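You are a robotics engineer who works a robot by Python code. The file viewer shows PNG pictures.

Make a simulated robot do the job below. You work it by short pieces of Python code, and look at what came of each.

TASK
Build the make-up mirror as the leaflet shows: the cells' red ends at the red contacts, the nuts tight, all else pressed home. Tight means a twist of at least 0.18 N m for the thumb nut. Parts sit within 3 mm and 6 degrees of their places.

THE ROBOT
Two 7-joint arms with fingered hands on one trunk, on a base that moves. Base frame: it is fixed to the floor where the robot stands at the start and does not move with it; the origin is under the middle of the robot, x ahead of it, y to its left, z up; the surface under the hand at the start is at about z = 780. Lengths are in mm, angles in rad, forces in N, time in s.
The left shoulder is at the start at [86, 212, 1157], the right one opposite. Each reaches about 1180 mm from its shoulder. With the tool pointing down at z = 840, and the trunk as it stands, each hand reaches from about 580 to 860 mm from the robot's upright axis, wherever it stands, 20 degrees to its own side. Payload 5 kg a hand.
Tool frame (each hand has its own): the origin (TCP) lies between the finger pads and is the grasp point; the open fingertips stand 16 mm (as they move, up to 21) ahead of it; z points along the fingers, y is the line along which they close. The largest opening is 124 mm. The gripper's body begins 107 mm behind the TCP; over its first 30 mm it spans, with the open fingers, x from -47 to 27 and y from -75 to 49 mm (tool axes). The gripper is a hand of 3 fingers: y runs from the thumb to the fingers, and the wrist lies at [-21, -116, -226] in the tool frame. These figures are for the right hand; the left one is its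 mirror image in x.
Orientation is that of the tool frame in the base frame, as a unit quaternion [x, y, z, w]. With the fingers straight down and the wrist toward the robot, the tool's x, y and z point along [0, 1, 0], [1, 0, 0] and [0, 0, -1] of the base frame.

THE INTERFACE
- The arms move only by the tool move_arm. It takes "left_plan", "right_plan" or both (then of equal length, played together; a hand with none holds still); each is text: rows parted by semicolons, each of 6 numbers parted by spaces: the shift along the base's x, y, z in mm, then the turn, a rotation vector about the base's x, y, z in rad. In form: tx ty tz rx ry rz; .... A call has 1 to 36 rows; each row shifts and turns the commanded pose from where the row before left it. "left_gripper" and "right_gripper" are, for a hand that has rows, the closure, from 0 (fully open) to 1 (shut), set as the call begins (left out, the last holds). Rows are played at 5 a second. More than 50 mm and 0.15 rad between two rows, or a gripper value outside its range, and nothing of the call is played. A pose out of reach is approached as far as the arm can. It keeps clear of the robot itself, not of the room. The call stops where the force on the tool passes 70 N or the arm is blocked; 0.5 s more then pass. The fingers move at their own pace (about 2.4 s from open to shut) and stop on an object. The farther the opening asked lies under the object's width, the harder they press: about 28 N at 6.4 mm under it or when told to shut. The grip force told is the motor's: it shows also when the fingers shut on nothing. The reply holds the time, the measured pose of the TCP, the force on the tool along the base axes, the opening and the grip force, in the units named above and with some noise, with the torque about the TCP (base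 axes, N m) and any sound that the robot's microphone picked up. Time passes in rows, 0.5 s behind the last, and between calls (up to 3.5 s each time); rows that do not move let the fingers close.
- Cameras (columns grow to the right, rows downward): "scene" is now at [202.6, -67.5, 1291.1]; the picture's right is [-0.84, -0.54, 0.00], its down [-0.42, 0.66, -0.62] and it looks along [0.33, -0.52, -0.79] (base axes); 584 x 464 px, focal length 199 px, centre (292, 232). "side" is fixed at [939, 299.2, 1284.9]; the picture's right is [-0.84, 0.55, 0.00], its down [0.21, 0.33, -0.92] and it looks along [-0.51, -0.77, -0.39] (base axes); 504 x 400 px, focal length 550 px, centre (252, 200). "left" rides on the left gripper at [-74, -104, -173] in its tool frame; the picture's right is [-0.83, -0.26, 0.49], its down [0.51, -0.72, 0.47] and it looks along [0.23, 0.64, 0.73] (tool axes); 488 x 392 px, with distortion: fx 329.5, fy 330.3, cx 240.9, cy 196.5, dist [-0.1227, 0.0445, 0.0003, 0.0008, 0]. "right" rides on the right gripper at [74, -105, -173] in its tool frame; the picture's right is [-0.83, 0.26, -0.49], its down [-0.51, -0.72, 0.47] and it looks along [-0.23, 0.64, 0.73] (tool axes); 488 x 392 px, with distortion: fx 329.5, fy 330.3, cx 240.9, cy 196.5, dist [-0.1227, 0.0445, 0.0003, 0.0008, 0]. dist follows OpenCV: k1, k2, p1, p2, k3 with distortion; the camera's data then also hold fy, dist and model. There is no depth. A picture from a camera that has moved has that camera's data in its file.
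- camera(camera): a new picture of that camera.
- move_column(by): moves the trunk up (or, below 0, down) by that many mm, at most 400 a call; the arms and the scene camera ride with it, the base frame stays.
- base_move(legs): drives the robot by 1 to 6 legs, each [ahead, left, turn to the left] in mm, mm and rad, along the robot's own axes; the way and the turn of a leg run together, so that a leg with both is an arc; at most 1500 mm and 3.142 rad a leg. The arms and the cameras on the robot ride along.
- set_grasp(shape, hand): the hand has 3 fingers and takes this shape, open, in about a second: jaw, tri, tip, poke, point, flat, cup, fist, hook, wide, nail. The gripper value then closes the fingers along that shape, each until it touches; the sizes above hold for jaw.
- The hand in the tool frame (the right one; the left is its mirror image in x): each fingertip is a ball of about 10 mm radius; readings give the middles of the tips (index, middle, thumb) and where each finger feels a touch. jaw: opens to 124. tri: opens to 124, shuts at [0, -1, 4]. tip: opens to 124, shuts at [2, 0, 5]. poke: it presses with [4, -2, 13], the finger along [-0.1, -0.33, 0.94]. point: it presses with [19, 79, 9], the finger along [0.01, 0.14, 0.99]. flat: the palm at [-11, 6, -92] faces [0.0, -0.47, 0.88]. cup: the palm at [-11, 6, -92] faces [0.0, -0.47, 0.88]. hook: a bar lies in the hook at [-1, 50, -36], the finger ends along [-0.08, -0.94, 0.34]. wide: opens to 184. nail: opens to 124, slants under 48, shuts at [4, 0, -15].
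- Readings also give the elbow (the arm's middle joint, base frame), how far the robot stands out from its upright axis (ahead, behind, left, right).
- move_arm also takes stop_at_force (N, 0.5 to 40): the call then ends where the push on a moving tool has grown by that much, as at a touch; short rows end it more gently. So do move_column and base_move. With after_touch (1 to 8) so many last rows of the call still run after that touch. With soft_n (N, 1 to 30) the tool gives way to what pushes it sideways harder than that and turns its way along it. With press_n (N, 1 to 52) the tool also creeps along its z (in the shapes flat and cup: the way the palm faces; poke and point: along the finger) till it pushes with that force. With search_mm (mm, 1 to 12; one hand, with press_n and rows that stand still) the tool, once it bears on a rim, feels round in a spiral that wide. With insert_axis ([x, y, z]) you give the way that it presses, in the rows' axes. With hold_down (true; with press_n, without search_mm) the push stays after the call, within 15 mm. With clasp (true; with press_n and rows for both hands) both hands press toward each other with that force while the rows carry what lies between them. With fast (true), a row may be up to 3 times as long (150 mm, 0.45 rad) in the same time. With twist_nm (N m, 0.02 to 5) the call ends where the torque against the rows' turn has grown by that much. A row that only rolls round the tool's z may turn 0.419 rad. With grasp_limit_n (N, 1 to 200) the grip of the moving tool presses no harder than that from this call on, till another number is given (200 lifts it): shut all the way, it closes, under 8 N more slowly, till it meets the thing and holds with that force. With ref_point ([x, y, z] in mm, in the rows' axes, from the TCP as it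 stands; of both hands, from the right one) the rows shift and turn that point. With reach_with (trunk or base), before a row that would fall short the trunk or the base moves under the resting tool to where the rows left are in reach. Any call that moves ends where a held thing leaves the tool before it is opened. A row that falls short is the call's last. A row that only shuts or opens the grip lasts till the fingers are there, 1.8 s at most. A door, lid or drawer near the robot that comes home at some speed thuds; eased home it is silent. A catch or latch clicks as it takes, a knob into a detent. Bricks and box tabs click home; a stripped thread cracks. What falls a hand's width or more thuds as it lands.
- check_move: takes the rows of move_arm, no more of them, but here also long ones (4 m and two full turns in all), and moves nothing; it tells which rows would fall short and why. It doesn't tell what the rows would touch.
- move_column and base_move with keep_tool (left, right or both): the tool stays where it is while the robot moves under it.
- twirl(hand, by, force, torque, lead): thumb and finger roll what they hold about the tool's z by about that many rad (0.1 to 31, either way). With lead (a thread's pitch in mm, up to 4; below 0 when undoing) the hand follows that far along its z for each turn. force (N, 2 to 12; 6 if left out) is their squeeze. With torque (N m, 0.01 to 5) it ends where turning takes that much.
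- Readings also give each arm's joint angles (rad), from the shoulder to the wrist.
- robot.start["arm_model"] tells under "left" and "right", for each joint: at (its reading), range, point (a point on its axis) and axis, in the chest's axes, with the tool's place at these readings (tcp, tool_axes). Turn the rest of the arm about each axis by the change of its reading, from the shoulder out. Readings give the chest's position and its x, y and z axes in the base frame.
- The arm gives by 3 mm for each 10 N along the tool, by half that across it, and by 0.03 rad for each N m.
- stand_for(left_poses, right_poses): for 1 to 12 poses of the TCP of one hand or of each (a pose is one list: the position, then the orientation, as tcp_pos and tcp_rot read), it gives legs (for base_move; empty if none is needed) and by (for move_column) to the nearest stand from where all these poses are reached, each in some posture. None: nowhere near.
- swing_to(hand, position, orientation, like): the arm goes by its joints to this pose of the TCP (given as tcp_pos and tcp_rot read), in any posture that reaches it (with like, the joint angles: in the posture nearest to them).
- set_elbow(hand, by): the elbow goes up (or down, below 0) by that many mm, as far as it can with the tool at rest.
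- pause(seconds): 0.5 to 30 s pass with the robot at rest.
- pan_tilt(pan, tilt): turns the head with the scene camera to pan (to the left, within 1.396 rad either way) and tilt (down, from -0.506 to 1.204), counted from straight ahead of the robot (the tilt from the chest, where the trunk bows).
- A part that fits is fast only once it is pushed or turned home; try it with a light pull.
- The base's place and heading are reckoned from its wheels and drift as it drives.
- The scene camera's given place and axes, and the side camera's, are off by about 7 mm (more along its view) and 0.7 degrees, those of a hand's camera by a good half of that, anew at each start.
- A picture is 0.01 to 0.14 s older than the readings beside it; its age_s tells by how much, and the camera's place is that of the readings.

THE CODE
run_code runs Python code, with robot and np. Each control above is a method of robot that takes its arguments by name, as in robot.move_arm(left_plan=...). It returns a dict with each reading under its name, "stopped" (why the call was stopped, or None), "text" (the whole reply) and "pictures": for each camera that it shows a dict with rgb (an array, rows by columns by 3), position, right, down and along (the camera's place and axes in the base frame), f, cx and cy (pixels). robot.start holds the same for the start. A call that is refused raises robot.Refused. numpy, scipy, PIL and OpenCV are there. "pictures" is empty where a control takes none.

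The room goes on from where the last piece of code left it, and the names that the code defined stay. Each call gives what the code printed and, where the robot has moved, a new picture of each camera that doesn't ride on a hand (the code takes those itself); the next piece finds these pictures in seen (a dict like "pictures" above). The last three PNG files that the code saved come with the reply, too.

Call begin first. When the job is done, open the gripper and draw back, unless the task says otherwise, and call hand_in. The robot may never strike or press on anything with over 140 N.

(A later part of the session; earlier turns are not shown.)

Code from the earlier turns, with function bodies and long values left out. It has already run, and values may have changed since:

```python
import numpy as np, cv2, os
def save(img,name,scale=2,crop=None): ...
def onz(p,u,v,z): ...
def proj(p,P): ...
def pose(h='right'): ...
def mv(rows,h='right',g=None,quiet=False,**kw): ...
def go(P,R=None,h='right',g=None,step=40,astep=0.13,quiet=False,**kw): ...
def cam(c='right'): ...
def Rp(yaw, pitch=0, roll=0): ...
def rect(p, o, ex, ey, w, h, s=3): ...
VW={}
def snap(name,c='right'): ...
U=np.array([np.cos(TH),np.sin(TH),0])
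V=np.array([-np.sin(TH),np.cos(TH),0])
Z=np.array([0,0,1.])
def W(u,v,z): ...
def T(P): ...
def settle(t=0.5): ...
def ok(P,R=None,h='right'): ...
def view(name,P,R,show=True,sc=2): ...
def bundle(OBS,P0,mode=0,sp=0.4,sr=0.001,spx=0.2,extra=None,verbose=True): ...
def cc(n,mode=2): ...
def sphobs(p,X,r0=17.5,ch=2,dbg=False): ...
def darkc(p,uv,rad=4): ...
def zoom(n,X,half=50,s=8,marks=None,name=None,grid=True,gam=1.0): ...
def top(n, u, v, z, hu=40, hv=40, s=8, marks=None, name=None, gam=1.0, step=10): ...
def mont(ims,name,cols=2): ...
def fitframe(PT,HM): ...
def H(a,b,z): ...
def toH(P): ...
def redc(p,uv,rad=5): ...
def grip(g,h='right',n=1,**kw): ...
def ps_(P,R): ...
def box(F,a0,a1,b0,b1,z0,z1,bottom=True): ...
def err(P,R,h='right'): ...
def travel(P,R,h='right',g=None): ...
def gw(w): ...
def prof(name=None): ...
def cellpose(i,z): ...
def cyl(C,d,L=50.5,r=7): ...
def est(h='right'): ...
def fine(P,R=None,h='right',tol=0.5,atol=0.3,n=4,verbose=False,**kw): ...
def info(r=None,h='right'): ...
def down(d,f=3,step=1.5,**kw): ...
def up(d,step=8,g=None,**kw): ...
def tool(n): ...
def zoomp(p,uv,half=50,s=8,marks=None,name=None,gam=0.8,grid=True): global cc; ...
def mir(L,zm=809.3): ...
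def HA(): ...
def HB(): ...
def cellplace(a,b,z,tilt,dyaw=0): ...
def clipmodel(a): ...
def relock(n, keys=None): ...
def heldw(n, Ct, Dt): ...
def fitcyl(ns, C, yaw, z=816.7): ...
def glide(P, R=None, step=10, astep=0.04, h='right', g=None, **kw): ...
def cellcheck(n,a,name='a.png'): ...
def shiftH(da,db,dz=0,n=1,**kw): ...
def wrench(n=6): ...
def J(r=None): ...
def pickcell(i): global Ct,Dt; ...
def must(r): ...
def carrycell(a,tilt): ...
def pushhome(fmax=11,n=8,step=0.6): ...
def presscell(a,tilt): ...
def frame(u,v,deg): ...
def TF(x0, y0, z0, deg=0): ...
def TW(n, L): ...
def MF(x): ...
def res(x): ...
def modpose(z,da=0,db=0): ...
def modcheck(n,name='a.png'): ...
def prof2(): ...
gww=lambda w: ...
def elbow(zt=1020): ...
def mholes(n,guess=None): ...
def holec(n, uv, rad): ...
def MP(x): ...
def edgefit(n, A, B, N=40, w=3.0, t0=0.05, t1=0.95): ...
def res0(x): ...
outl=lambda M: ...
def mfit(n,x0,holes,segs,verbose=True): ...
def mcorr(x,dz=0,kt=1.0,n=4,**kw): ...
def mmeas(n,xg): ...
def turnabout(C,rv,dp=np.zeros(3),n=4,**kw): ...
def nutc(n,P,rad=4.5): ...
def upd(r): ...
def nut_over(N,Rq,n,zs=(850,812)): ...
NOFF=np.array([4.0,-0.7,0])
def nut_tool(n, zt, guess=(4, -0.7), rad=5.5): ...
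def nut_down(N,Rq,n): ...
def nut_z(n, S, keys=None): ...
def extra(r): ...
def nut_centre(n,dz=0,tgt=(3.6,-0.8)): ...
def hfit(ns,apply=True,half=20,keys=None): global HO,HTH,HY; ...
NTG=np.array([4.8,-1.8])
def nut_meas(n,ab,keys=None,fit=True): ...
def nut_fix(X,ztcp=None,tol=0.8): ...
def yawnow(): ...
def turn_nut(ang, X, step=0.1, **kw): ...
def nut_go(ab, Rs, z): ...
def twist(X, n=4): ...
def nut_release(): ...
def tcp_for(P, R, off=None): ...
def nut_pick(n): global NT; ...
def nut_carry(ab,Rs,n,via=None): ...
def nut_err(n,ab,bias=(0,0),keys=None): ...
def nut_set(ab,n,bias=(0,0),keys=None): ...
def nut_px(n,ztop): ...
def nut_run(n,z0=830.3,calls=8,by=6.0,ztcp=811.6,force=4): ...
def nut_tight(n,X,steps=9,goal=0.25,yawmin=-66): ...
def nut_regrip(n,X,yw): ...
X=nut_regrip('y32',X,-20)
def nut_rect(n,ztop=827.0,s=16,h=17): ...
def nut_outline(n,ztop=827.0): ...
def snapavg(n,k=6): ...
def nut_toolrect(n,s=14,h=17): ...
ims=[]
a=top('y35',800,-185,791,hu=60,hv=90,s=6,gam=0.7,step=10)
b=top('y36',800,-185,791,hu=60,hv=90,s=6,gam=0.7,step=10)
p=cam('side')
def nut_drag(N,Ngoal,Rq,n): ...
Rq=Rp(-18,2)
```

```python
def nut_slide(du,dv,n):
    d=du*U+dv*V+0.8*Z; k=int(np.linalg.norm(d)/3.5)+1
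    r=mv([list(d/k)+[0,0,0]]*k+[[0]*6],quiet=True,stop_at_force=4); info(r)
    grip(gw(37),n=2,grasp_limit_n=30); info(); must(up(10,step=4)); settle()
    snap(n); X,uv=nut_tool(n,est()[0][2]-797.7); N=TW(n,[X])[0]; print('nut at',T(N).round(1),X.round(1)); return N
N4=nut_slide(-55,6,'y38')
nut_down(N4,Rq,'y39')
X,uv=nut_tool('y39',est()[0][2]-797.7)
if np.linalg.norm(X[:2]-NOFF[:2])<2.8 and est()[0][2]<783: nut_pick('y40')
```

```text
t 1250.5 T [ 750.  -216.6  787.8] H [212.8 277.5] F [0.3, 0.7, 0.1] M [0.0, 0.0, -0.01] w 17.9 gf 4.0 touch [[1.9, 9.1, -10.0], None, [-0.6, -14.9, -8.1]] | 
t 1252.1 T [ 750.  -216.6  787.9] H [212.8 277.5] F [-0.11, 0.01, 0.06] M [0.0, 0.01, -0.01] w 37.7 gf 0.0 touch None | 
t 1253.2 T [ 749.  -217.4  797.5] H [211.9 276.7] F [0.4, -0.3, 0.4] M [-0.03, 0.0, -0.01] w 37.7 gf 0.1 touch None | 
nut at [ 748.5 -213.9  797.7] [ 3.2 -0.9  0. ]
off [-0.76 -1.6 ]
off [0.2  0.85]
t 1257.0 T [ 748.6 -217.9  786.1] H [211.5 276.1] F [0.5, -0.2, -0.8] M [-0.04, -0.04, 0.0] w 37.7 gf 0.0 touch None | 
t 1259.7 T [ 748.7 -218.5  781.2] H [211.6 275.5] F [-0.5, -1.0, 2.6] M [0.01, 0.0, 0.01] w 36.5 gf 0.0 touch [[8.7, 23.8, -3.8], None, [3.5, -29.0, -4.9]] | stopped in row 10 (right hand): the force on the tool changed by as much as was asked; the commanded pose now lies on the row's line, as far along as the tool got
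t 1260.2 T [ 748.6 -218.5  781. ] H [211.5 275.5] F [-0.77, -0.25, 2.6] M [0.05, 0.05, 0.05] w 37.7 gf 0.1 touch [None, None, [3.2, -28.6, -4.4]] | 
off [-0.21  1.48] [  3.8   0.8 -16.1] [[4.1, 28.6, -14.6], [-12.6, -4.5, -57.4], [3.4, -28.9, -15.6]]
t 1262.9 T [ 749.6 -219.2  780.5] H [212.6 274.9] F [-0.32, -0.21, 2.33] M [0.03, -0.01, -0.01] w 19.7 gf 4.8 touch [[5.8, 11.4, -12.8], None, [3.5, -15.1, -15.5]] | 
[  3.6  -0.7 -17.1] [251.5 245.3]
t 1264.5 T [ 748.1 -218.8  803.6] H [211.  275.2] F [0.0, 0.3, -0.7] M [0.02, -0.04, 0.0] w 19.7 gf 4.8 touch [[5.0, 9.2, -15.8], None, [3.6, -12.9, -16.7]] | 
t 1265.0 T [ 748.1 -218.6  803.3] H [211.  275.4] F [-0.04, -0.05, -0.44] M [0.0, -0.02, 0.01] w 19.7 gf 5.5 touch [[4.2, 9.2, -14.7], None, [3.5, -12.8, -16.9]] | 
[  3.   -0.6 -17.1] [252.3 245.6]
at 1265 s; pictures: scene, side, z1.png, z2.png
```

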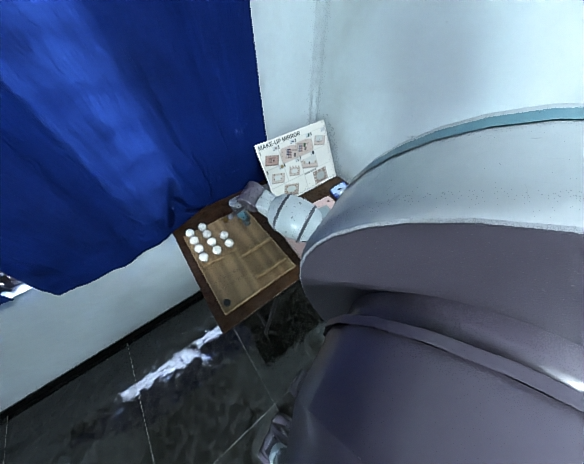

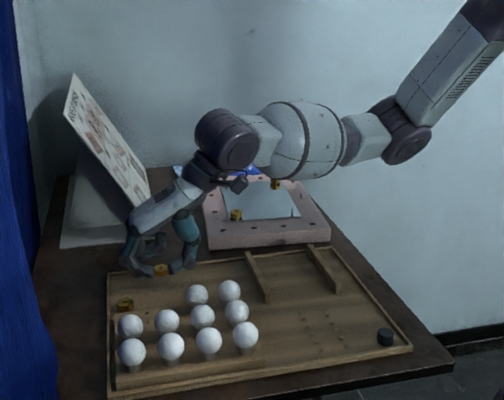

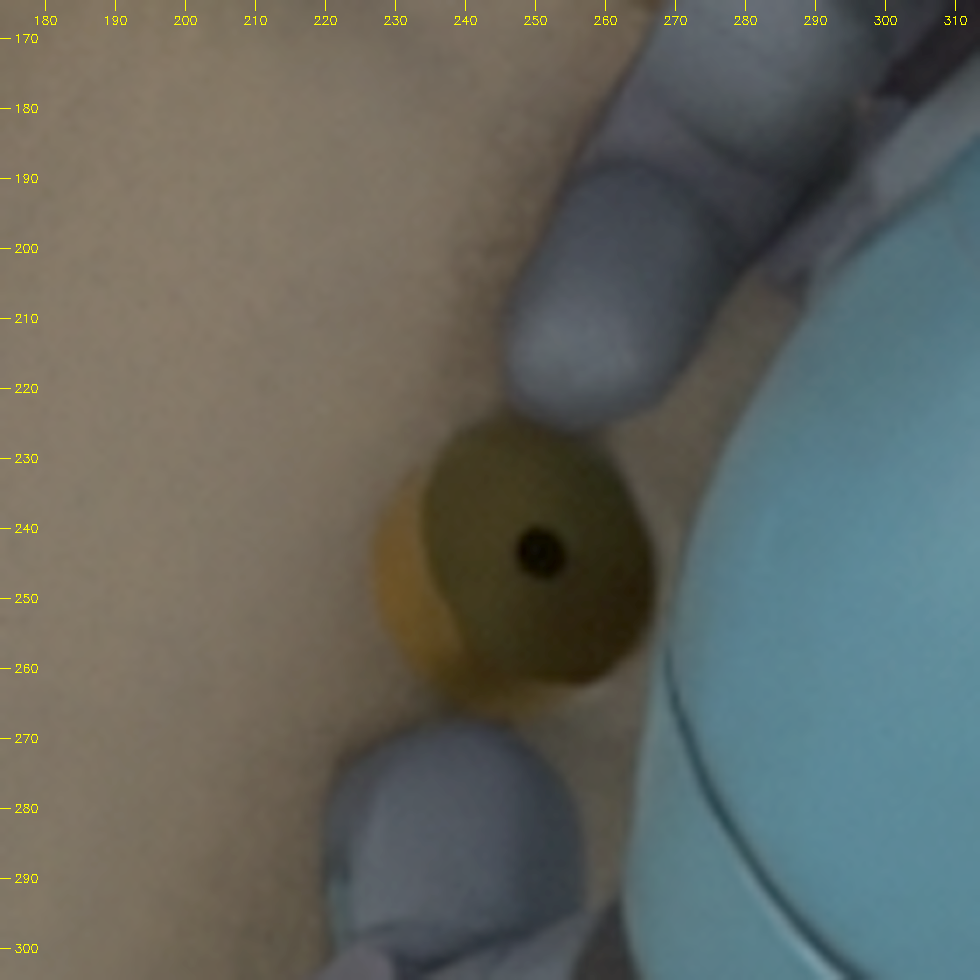

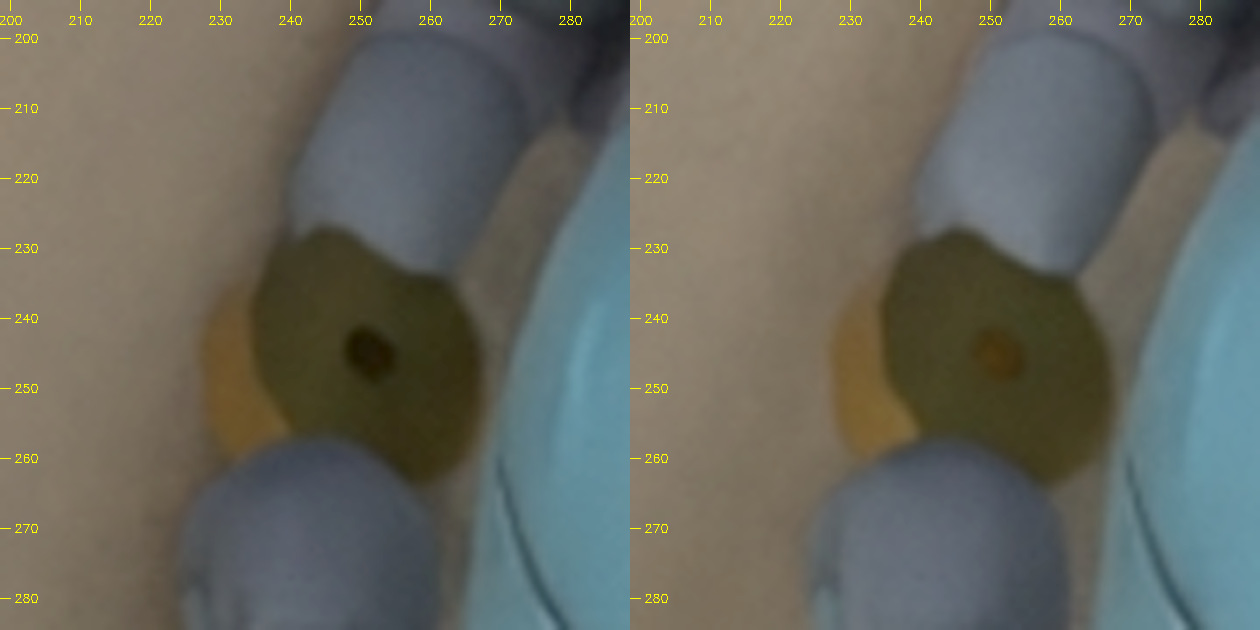

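```python
def nut_tool(n,zt,guess=(4,-0.7),rad=5.5):
    q=tool(n); uv=proj(q,np.array([guess[0],guess[1],zt]))[0]
    uv=holec(n,uv,7.0); uv=holec(n,uv,rad); return onz(q,*uv,zt),uv
print(nut_tool('y40',-17.1),nut_tool('y40b',-17.1))
NT=nut_tool('y40b',-17.1)[0]
ab=(58,-89); Rs=Rp(-10,2)
nut_carry(ab,Rs,'y41',via=(W(600,-340,862),Rp(-14,2)))
```

```text
(array([  3.796,  -0.679, -17.1  ]), array([251.208, 245.081])) (array([  3.758,  -0.756, -17.1  ]), array([251.228, 245.212]))
t 1267.3 T [ 748.6 -219.2  861.3] H [211.6 274.9] F [0.6, 0.3, 0.8] M [0.02, -0.02, 0.03] w 19.7 gf 5.1 touch [[5.2, 9.8, -14.7], None, [3.5, -13.6, -17.6]] | 
t 1271.4 T [ 598.9 -339.3  861.2] H [ 70.5 144.7] F [0.3, 0.1, -0.5] M [-0.01, -0.02, -0.01] w 19.7 gf 5.3 touch [[4.9, 10.6, -14.4], None, [3.0, -13.2, -16.9]] | 
t 1276.2 T [ 572.4 -575.9  851.1] H [ 60.4 -93.1] F [-0.2, -0.1, -0.4] M [-0.02, -0.01, -0.03] w 18.1 gf 5.1 touch [[5.1, 10.0, -14.9], None, [4.4, -14.6, -16.2]] | 
t 1276.7 T [ 572.4 -575.6  851.1] H [ 60.4 -92.9] F [0.07, -0.21, -0.2] M [-0.01, -0.05, -0.01] w 18.1 gf 4.6 touch [[5.3, 10.9, -15.4], None, [4.4, -13.7, -16.1]] | 
   J [-0.586, 0.777, 0.771, 1.803, 1.143, -0.85, -0.199] elbow [  15. -600. 1113.]
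hfit ['L3', 'B1', 'B2'] moved [-1.2 -1. ] -0.06 | from start [ 2.2 -8.7] -1.91 max res 0.2
[  5.   -1.6 -17.1] [249.3 245.4]
at 1277 s; pictures: scene, side, z1.png, w.png
```

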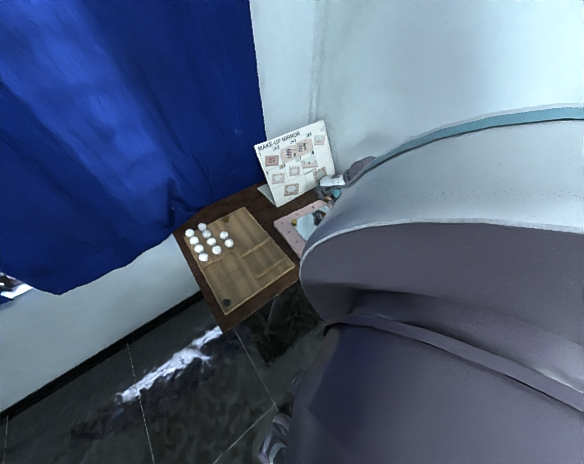

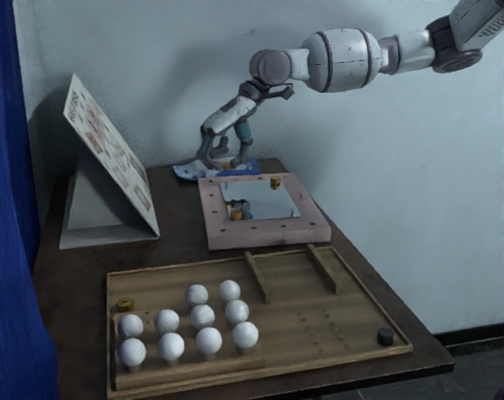

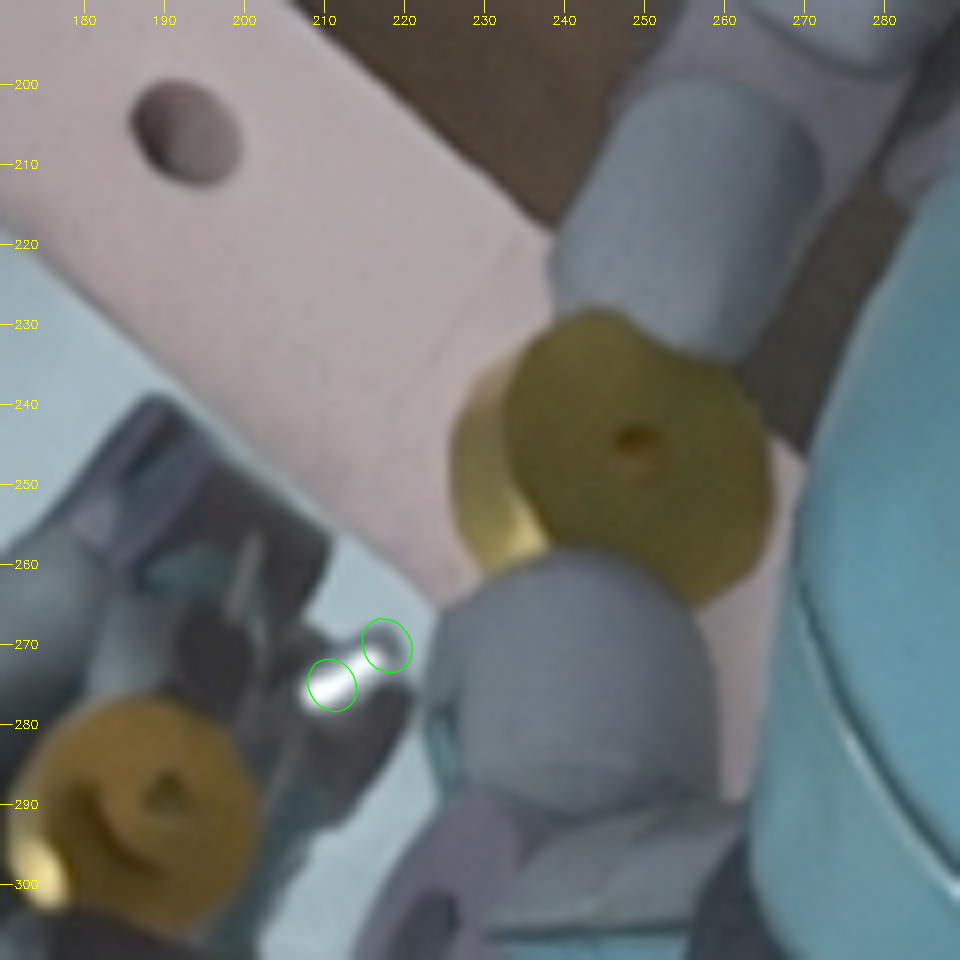

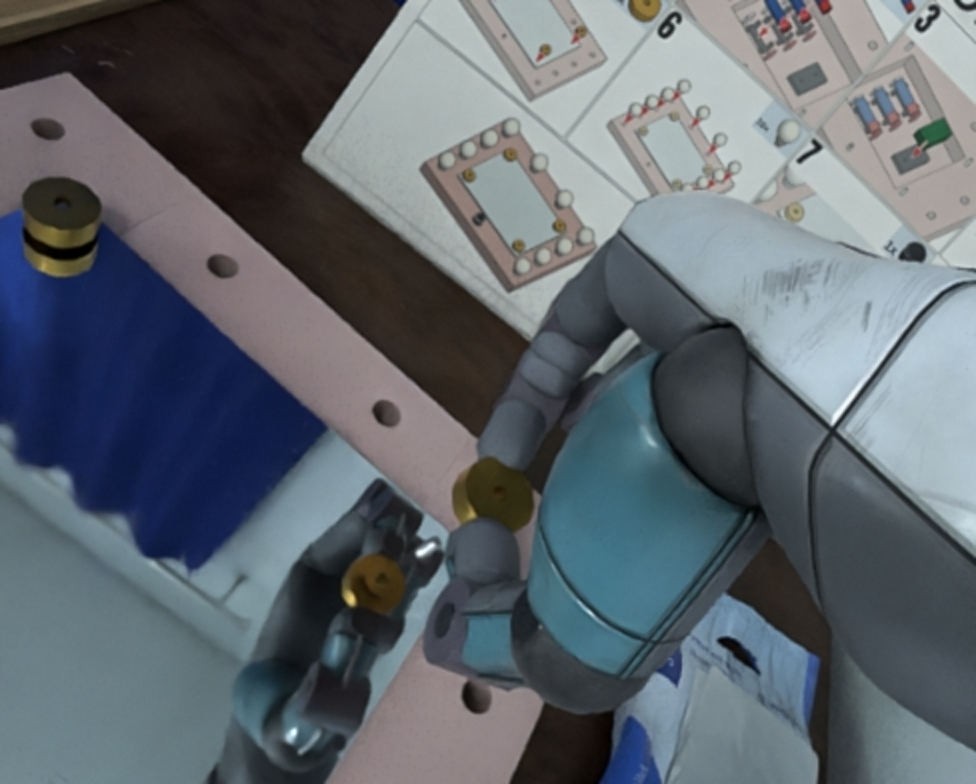

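```python
e=nut_set(ab,'y42',bias=(0,0.3))
```

```text
relock y42 ['L3', 'B1', 'B2'] shift [-0.5  -1.25 -0.09] rot mrad [-0.2  0.1  0. ] rms 0.17
 nut tool [  4.6  -1.8 -17.1] bottom-stud [ 0.79  0.22 31.63]
t 1278.5 T [ 571.3 -575.5  827. ] H [ 60.6 -91.7] F [0.4, -0.4, -0.8] M [0.02, -0.02, 0.01] w 18.1 gf 4.8 touch [[4.5, 10.1, -14.9], None, [3.4, -13.7, -16.1]] | 
relock y42 ['L3', 'B1', 'B2'] shift [-0.42 -0.71 -0.19] rot mrad [-0.8  0.4  0.5] rms 0.28
 nut tool [  4.7  -1.4 -17.1] bottom-stud [-0.73  0.17  8.48]
t 1279.9 T [ 571.6 -575.9  821.1] H [ 61.  -92.1] F [0.5, 0.9, -0.6] M [0.02, 0.01, -0.02] w 18.1 gf 5.2 touch [[5.2, 10.0, -15.9], None, [3.9, -13.7, -16.5]] | 
relock y42 ['L3', 'B1', 'B2'] shift [-0.6  -0.34  0.9 ] rot mrad [-1.   0.4  2. ] rms 0.31
 nut tool [  4.5  -2.  -17.1] bottom-stud [-0.95 -0.34  3.02]
t 1281.3 T [ 572.6 -575.5  820.5] H [ 61.8 -91.6] F [-0.2, 0.5, 0.7] M [0.0, -0.02, 0.05] w 18.1 gf 5.1 touch [[4.4, 9.5, -14.6], None, [4.2, -14.7, -15.9]] | 
relock y42 ['L3', 'B1', 'B2'] shift [-0.79  0.11  0.13] rot mrad [-1.   0.4  1.6] rms 0.23
 nut tool [  4.6  -2.4 -17.1] bottom-stud [-0.65 -0.17  1.71]
t 1283.9 T [ 573.3 -574.6  816.9] H [ 62.5 -90.7] F [-2.0, 0.5, -0.8] M [-0.03, 0.0, 0.01] w 18.4 gf 4.7 touch [[4.8, 10.0, -14.4], None, [3.4, -13.4, -15.6]] | stopped in row 8 (right hand): the force on the tool changed by as much as was asked; the commanded pose now lies on the row's line, as far along as the tool got
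t 1284.4 T [ 573.3 -574.6  817. ] H [ 62.5 -90.7] F [-2.3, 0.36, -0.57] M [-0.02, -0.04, 0.01] w 18.4 gf 5.3 touch [[5.9, 10.5, -15.2], None, [2.9, -14.3, -16.0]] | 
relock y42b ['L3', 'B1', 'B2'] shift [-0.88 -1.51  0.07] rot mrad [-0.3  0.2  0.4] rms 0.19
 nut tool [  4.4  -2.1 -17.1] bottom-stud [-0.17  0.12 -2.43]
at 1285 s; pictures: scene, side, z1.png
```

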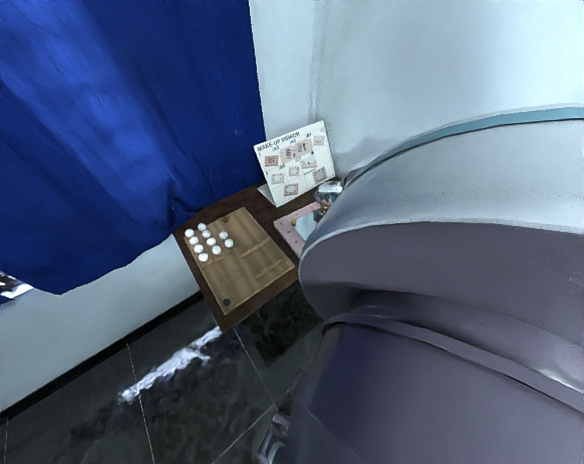

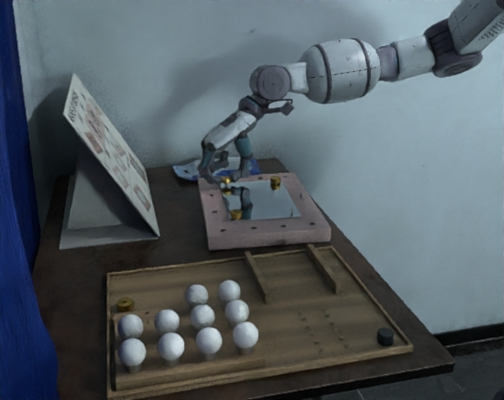

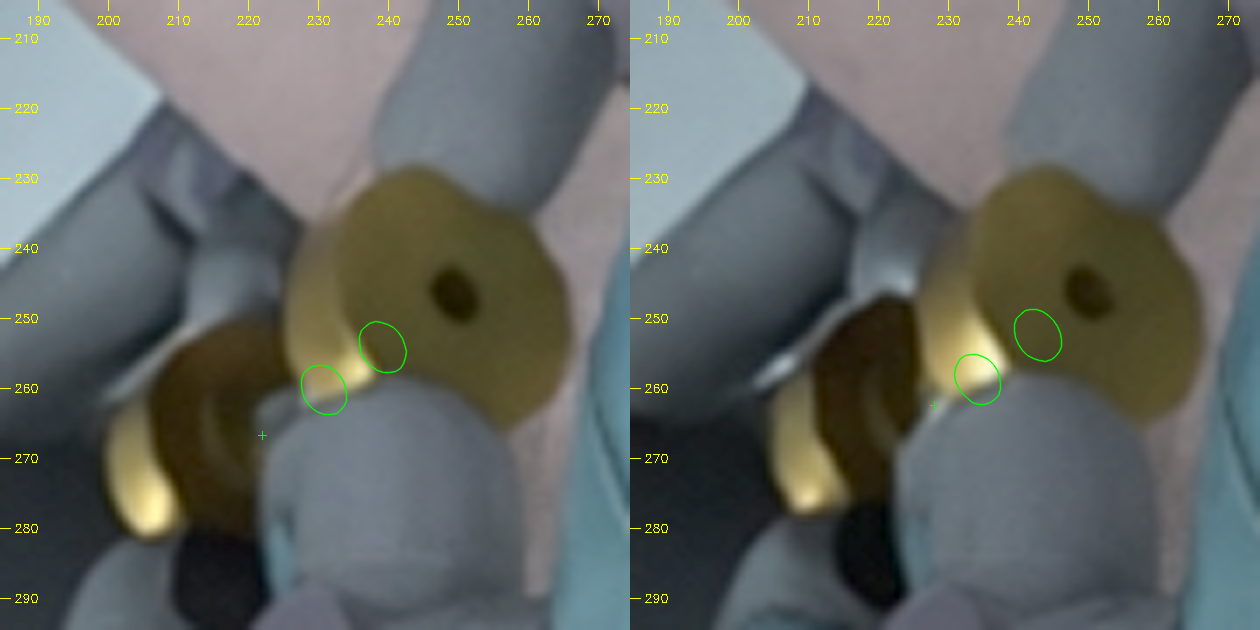

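```python
r=mv([[-0.12,0,-0.6,0,0,0]]*6+[[0]*6],quiet=True,stop_at_force=4); settle(); info()
e,Pb=nut_err('y43',ab,(0,0.3))
zoom('y43',(230,250),half=45,s=9,marks=cyl(H(*ab,818.9),Z,11.2,2.5),gam=0.7,name='z1.png');
```

```text
t 1286.9 T [ 571.  -575.2  814.2] H [ 60.2 -91.5] F [-1.44, 1.02, -0.76] M [-0.02, -0.05, -0.02] w 18.5 gf 4.9 touch [[5.4, 9.7, -15.8], None, [2.6, -14.0, -15.3]] | 
relock y43 ['L3', 'B1', 'B2'] shift [-0.7  -1.13  0.02] rot mrad [-0.6  0.3  0.6] rms 0.24
 nut tool [  4.4  -1.5 -17.1] bottom-stud [-0.82 -0.09 -5.16]
at 1287 s; pictures: scene, side, z1.png
```

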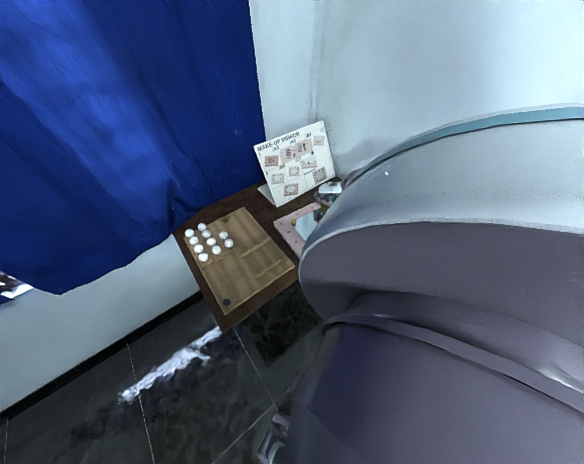

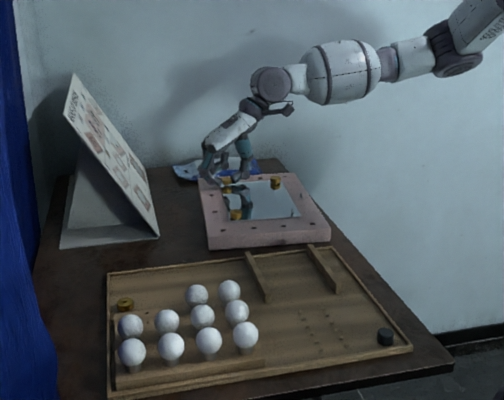

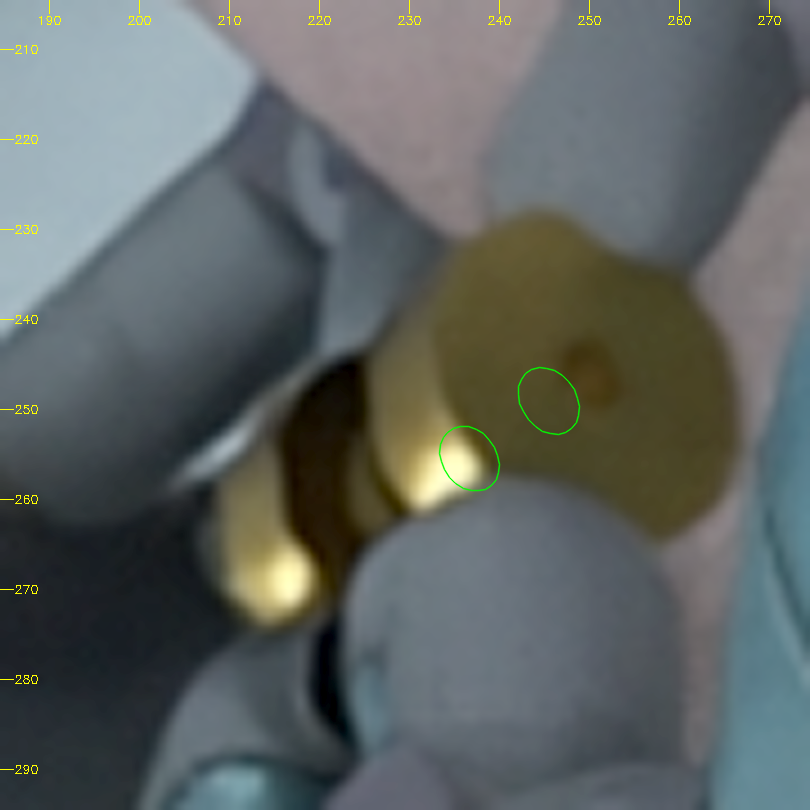

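```python
r=mv([[0,0,-0.6,0,0,0]]*3+[[0]*6],quiet=True,stop_at_force=3); settle(); info()
X=nut_run('y44',z0=830.0,calls=6,ztcp=811.4)
```

```text
t 1289.0 T [ 571.1 -575.2  813.9] H [ 60.3 -91.4] F [-0.08, 1.28, 1.71] M [0.0, -0.02, -0.05] w 18.0 gf 5.4 touch [[4.9, 9.5, -14.5], None, [2.5, -13.6, -16.3]] | 
t 1313.3 T [ 572.7 -575.6  812.1] H [ 62.  -91.8] F [-0.6, 0.1, 0.5] M [0.02, 0.01, 0.0] w 24.9 gf 0.0 touch None | fingers rolled: 5.952 / strokes: 12
  nut in tool [  4.1  -2.3 -17. ] [250.  247.1]
hfit ['L3', 'B1', 'B2'] moved [0.8 0.8] -0.14 | from start [ 3.1 -7.9] -2.06 max res 0.31
t 1342.5 T [ 572.6 -575.7  812.1] H [ 61.9 -91.8] F [-1.83, 0.39, 0.25] M [0.02, -0.01, 0.01] w 26.9 gf 0.1 touch None | fingers rolled: 5.986 / strokes: 13
  nut in tool [  4.5  -2.7 -16.3] [248.8 247.7]
hfit ['L3', 'B1', 'B2'] moved [0.9 0.6] -0.03 | from start [ 3.1 -8.1] -1.94 max res 0.28
t 1371.2 T [ 572.7 -575.6  812.1] H [ 62.  -91.8] F [-0.76, 0.16, 0.25] M [0.0, -0.01, -0.03] w 24.4 gf 0.2 touch None | fingers rolled: 5.986 / strokes: 13
  nut in tool [  4.2  -2.6 -15.5] [248.5 248.2]
hfit ['L3', 'B1', 'B2'] moved [0.9 0.7] -0.09 | from start [ 3.1 -8. ] -2.0 max res 0.24
t 1381.1 T [ 572.8 -575.7  812. ] H [ 62.  -91.8] F [-1.47, 0.28, 0.09] M [0.01, 0.01, 0.01] w 28.4 gf 0.1 touch None | fingers rolled: 1.641 / strokes: 3 / stopped: it turns too hard, or the strokes slip, at about 0.10 N m
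  nut in tool [  4.4  -3.  -15.3] [247.9 248.7]
hfit ['L3', 'B1', 'B2'] moved [0.9 0.8] -0.16 | from start [ 3.1 -7.9] -2.07 max res 0.25
total 19.564999999999998
at 1382 s; pictures: scene, side, z1.png
```

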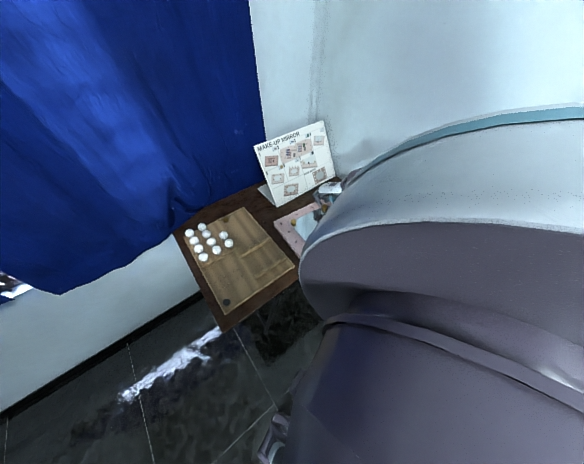

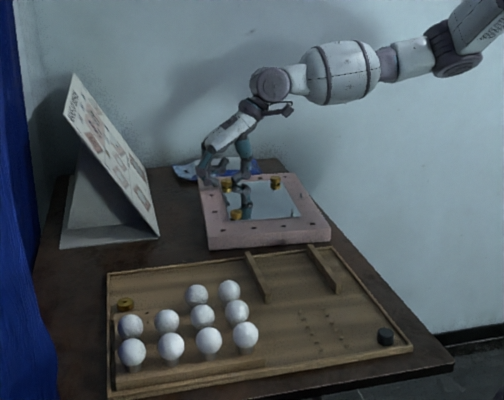

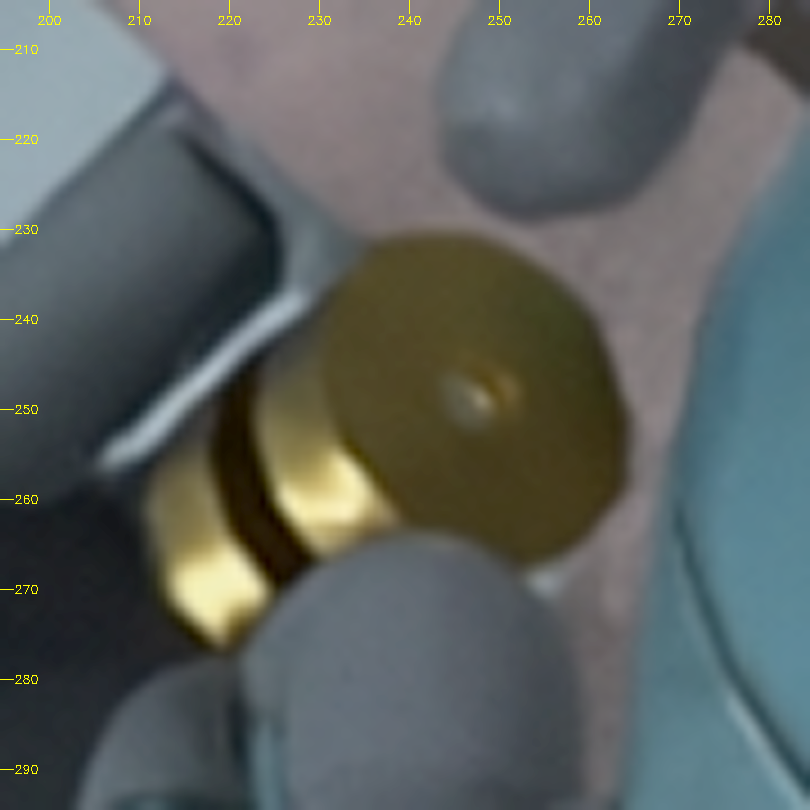

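```python
grip(gw(36),n=1); nut_fix(X,810.8,0.5); X=nut_px('y45',827.0)
print(ok(pose()[0],Rp(-75,2)))
hist=nut_tight('y45',X,steps=10,goal=0.245,yawmin=-76)
```

```text
t 1383.2 T [ 572.1 -577.4  808.7] H [ 61.5 -93.5] F [0.24, -0.01, 1.27] M [0.04, 0.04, 0.04] w 36.0 gf 0.0 touch [None, None, [3.0, -28.6, -6.1]] | 
  nut in tool [  5.9  -1.9 -17.7] [248.4 244.8]
True
t 1386.5 T [ 572.2 -577.   808.3] H [ 61.6 -93.1] F [0.52, 0.38, 0.24] M [-0.02, 0.02, 0.08] w 17.4 gf 22.3 touch [[2.6, 10.8, -15.0], None, [4.5, -13.6, -17.4]] | 
  twist 0.047 Mz [0.05 0.03] F tool [1.4 0.5 0. ] yaw -9.7 [4.8, 17.3, -15.3] [1.7, -21.5, -16.9] gf 21.9
  twist 0.123 Mz [0.1  0.13 0.1  0.09] F tool [0.1 3.  0.1] yaw -16.4 [4.8, 17.3, -15.3] [3.1, -21.7, -17.5] gf 21.7
  twist 0.138 Mz [0.13 0.14 0.17 0.13] F tool [-2.   0.  -0.2] yaw -23.4 [4.8, 17.3, -15.3] [3.3, -20.9, -17.4] gf 22.2
  twist 0.102 Mz [0.13 0.15 0.07 0.05] F tool [-4.   2.1  0. ] yaw -30.7 [7.3, 16.7, -15.0] [3.3, -21.0, -16.8] gf 21.9
  twist 0.187 Mz [0.18 0.18 0.17 0.18] F tool [-2.   2.4 -0. ] yaw -37.3 [7.0, 16.4, -15.5] [4.7, -20.8, -17.4] gf 22.0
  twist 0.114 Mz [0.11 0.1  0.1  0.11] F tool [-1.4  2.1 -0.1] yaw -44.2 [6.9, 17.4, -15.3] [5.1, -20.5, -17.4] gf 21.9
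  twist 0.165 Mz [0.18 0.16 0.17 0.19] F tool [-3.  -0.4 -0.1] yaw -51.0 [6.9, 17.4, -15.3] [5.1, -21.3, -16.4] gf 21.9
  twist 0.191 Mz [0.21 0.21 0.21 0.16] F tool [-1.9 -0.4  0. ] yaw -57.8 [6.4, 17.1, -15.5] [3.9, -20.1, -16.2] gf 21.7
  twist 0.123 Mz [0.14 0.09 0.14 0.08 0.14 0.15] F tool [-1.2  0.4 -0.2] yaw -64.9 [5.6, 16.5, -15.3] [4.9, -20.7, -15.8] gf 21.9
stopped in row 7 (right hand): the torque grew by the amount asked; the commanded pose is now the measured one
  twist 0.215 Mz [0.26 0.21 0.21 0.18] F tool [ 0.1  0.  -0. ] yaw -71.4 [5.1, 16.8, -15.2] [3.6, -21.1, -15.4] gf 21.9
yaw limit
t 1424.1 T [ 566.3 -576.6  809.8] H [ 55.6 -93.2] F [0.2, 0.26, 0.0] M [0.03, 0.04, 0.18] w 16.7 gf 21.9 touch [[3.6, 11.4, -15.3], None, [6.2, -14.8, -16.6]] | 
   J [-0.183, 0.419, 0.688, 1.922, 0.096, -1.342, 0.812] elbow [  38. -444.  954.]
at 1424 s; pictures: scene, side
```

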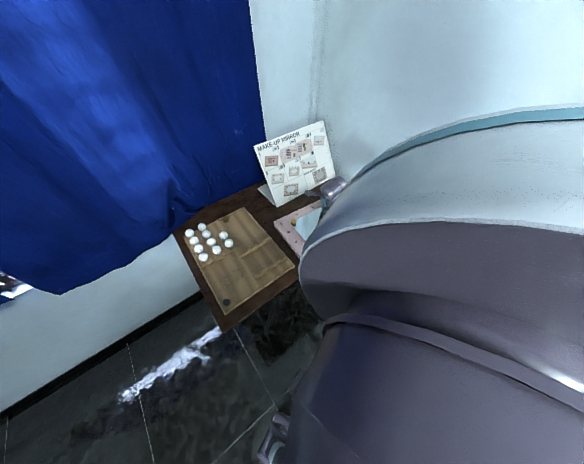

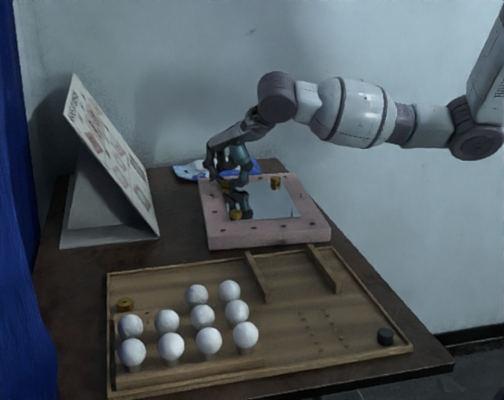

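```python
def nut_tight2(n,X,goal=0.245,yawmin=-72,lim=30,da=0.07,pics=True):
    r=grip(1.0,n=8,grasp_limit_n=lim); r=mv([[0,0,0,0,0,-0.005]]*3+[[0]*6]*2,quiet=True); info(r); hist=[]; ims=[]
    for k in range(20):
        if yawnow()-np.degrees(da)<yawmin: print('yaw limit'); break
        r=turn_nut(-da,X,step=0.014,twist_nm=0.2)
        if r['stopped']: print(r['stopped'])
        t,F=twist(X,3 if not hist or hist[-1]<0.19 else 5); hist.append(t)
        if pics and t>0.17: snapavg('q%d'%k,4); ims.append(nut_toolrect('q%d'%k,s=10))
        if np.linalg.norm(F[:2])>2.5:
            d=np.r_[F[:2],0]*0.2; mv([list(d)+[0,0,0],[0]*6],quiet=True)
        if (len(hist)>1 and (t+hist[-2])/2>goal) or t>goal+0.035 or np.linalg.norm(F[:2])>8: break
    if ims: mont(ims[-8:],'z1.png',cols=4)
    info(); J(); return hist
X=nut_regrip('y46',X,-8); hfit('y46',apply=False)
hist=nut_tight2('y46',X)
```

```text
t 1427.0 T [ 566.1 -577.1  812.9] H [ 55.5 -93.7] F [0.3, -0.2, -0.8] M [-0.02, 0.02, 0.01] w 38.6 gf 0.1 touch None | 
t 1431.2 T [ 573.9 -577.9  812.7] H [ 63.3 -93.9] F [0.4, -0.3, -0.2] M [0.02, 0.0, 0.02] w 38.6 gf 0.1 touch None | 
  nut in tool [  6.6  -1.4 -14.3] [244.9 245.5]
t 1432.7 T [ 573.5 -574.4  811.9] H [ 62.7 -90.4] F [-0.3, 0.16, -0.04] M [-0.02, 0.0, -0.01] w 38.6 gf 0.0 touch None | 
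  nut in tool [  3.5  -1.9 -15.4] [249.7 247.9]
hfit ['L3', 'B1', 'B2'] moved [2.6 2.2] -0.26 | from start [ 4.9 -6.5] -2.17 max res 0.4
t 1437.3 T [ 571.5 -574.1  809.6] H [ 60.7 -90.3] F [-0.35, -1.41, -0.24] M [0.0, 0.01, 0.26] w 15.3 gf 28.1 touch [[5.0, 9.6, -14.8], None, [3.5, -13.8, -17.0]] | 
  twist 0.257 Mz [0.24 0.27 0.25] F tool [ 0.9  0.3 -0. ] yaw -12.7 [5.8, 16.1, -14.3] [3.3, -21.3, -16.6] gf 28.1
  twist 0.183 Mz [0.24 0.26 0.05 0.2  0.2 ] F tool [-2.  -0.8 -0.1] yaw -16.7 [4.6, 15.6, -15.7] [5.7, -20.8, -16.5] gf 27.9
  twist 0.243 Mz [0.28 0.23 0.25] F tool [-1.7 -1.8 -0. ] yaw -20.2 [4.6, 15.6, -15.7] [4.3, -21.0, -16.5] gf 28.3
  twist 0.281 Mz [0.28 0.27 0.31 0.3  0.27] F tool [-0.9 -0.8 -0. ] yaw -24.5 [4.6, 15.6, -15.7] [3.8, -21.5, -16.8] gf 27.8
t 1450.6 T [ 569.5 -575.   809.9] H [ 58.7 -91.3] F [-0.57, -0.51, 0.12] M [0.04, 0.04, 0.27] w 15.6 gf 27.8 touch [[5.0, 9.9, -14.4], None, [5.4, -13.8, -15.9]] | 
   J [-0.489, 0.675, 0.702, 1.81, 0.834, -0.871, 0.105] elbow [   7. -559. 1067.]
at 1451 s; pictures: scene, side, z1.png
```

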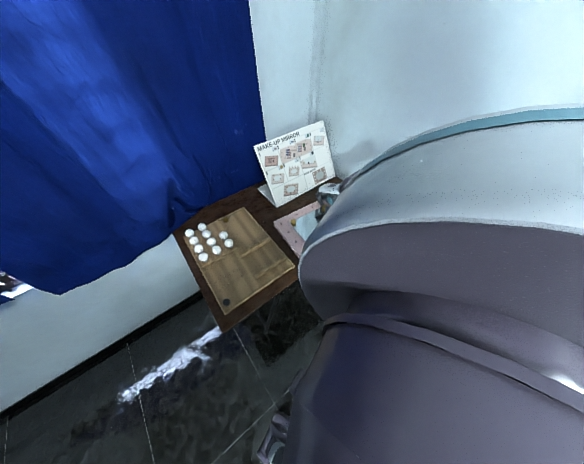

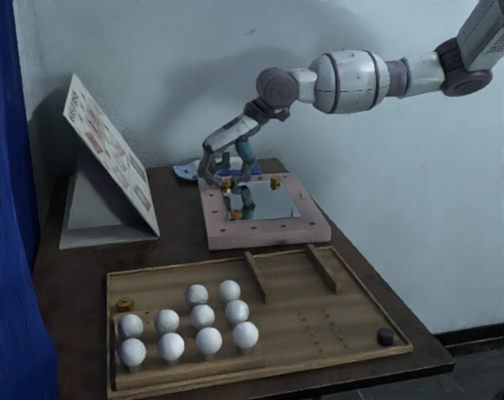

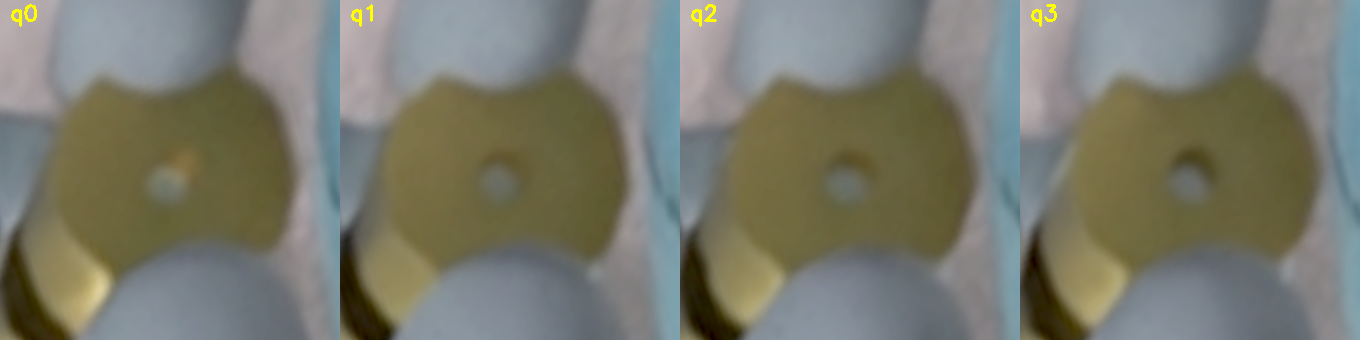

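```python
nut_release()
travel(H(0,20,920),Rp(-20)); snap('y47'); hfit('y47')
travel(W(640,-280,910),Rp(-18)); 
Rq=Rp(-20,2)
travel(W(805,-175,880),Rq); J()
N3=nut_drag(W(809.1,-160,797.7),None,Rq,'y48')
```

```text
t 1452.4 T [ 571.4 -575.5  811.4] H [ 60.7 -91.7] F [-0.58, -0.76, 0.51] M [0.02, 0.0, -0.04] w 41.0 gf 0.1 touch None | 
t 1453.6 T [ 571.5 -575.3  820.1] H [ 60.8 -91.5] F [0.4, 0.2, -0.4] M [0.01, -0.01, 0.02] w 40.6 gf 0.1 touch None | 
t 1454.9 T [ 571.9 -574.5  869.9] H [ 61.1 -90.6] F [0.1, -0.1, 0.3] M [0.01, 0.02, 0.01] w 40.6 gf 0.1 touch None | 
hfit ['L1', 'L2', 'L3', 'B1'] moved [1.2 1.5] -0.04 | from start [ 3.4 -7.2] -1.96 max res 0.08
   J [0.436, 0.648, -0.148, 1.758, 0.323, -1.29, 0.583] elbow [ 309. -418.  994.]
850 nut [ 809.4 -159.7  797.7] dark [7 4 0]
812 nut [ 809.2 -160.9  797.7] dark [5 3 0]
t 1465.7 T [ 810.8 -163.7  814.2] H [269.3 334.5] F [0.46, 0.15, -0.11] M [-0.01, 0.02, -0.01] w 35.8 gf 0.0 touch None | 
   J [0.436, 0.6, -0.19, 1.651, 0.267, -1.183, 0.597] elbow [ 301. -396.  980.]
off [-0.21  0.35]
t 1470.9 T [ 809.4 -164.1  785.3] H [267.9 334. ] F [-1.2, 0.0, 1.6] M [-0.01, -0.05, 0.01] w 35.8 gf 0.1 touch [[9.1, 22.4, -5.1], None, None] | stopped in row 14 (right hand): the force on the tool changed by as much as was asked; the commanded pose now lies on the row's line, as far along as the tool got
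t 1471.4 T [ 809.4 -163.8  785.6] H [268.  334.3] F [-0.37, 0.71, 2.1] M [-0.02, -0.06, 0.02] w 35.2 gf 0.1 touch [[8.7, 22.2, -3.9], None, None] | 
t 1472.4 T [ 808.1 -163.4  788.4] H [266.6 334.6] F [0.37, -0.41, 0.04] M [-0.04, -0.01, 0.01] w 35.7 gf 0.2 touch None | 
t 1473.9 T [ 808.2 -163.2  788.8] H [266.6 334.8] F [-0.18, -0.01, 0.04] M [0.03, 0.0, -0.04] w 20.8 gf 3.6 touch [[3.1, 11.0, -10.5], None, [3.8, -14.7, -12.6]] | stopped in row 2 (right hand): the held thing left the tool; the commanded pose is now the measured one
t 1474.4 T [ 808.6 -164.   787.7] H [267.1 334. ] F [-0.08, 0.34, 1.35] M [0.02, -0.02, 0.0] w 19.1 gf 3.1 touch [[2.3, 11.6, -10.2], None, [4.3, -14.3, -12.1]] | 
[  3.2  -1.4 -10.1]
at 1474 s; pictures: scene, side, z1.png, z2.png
```

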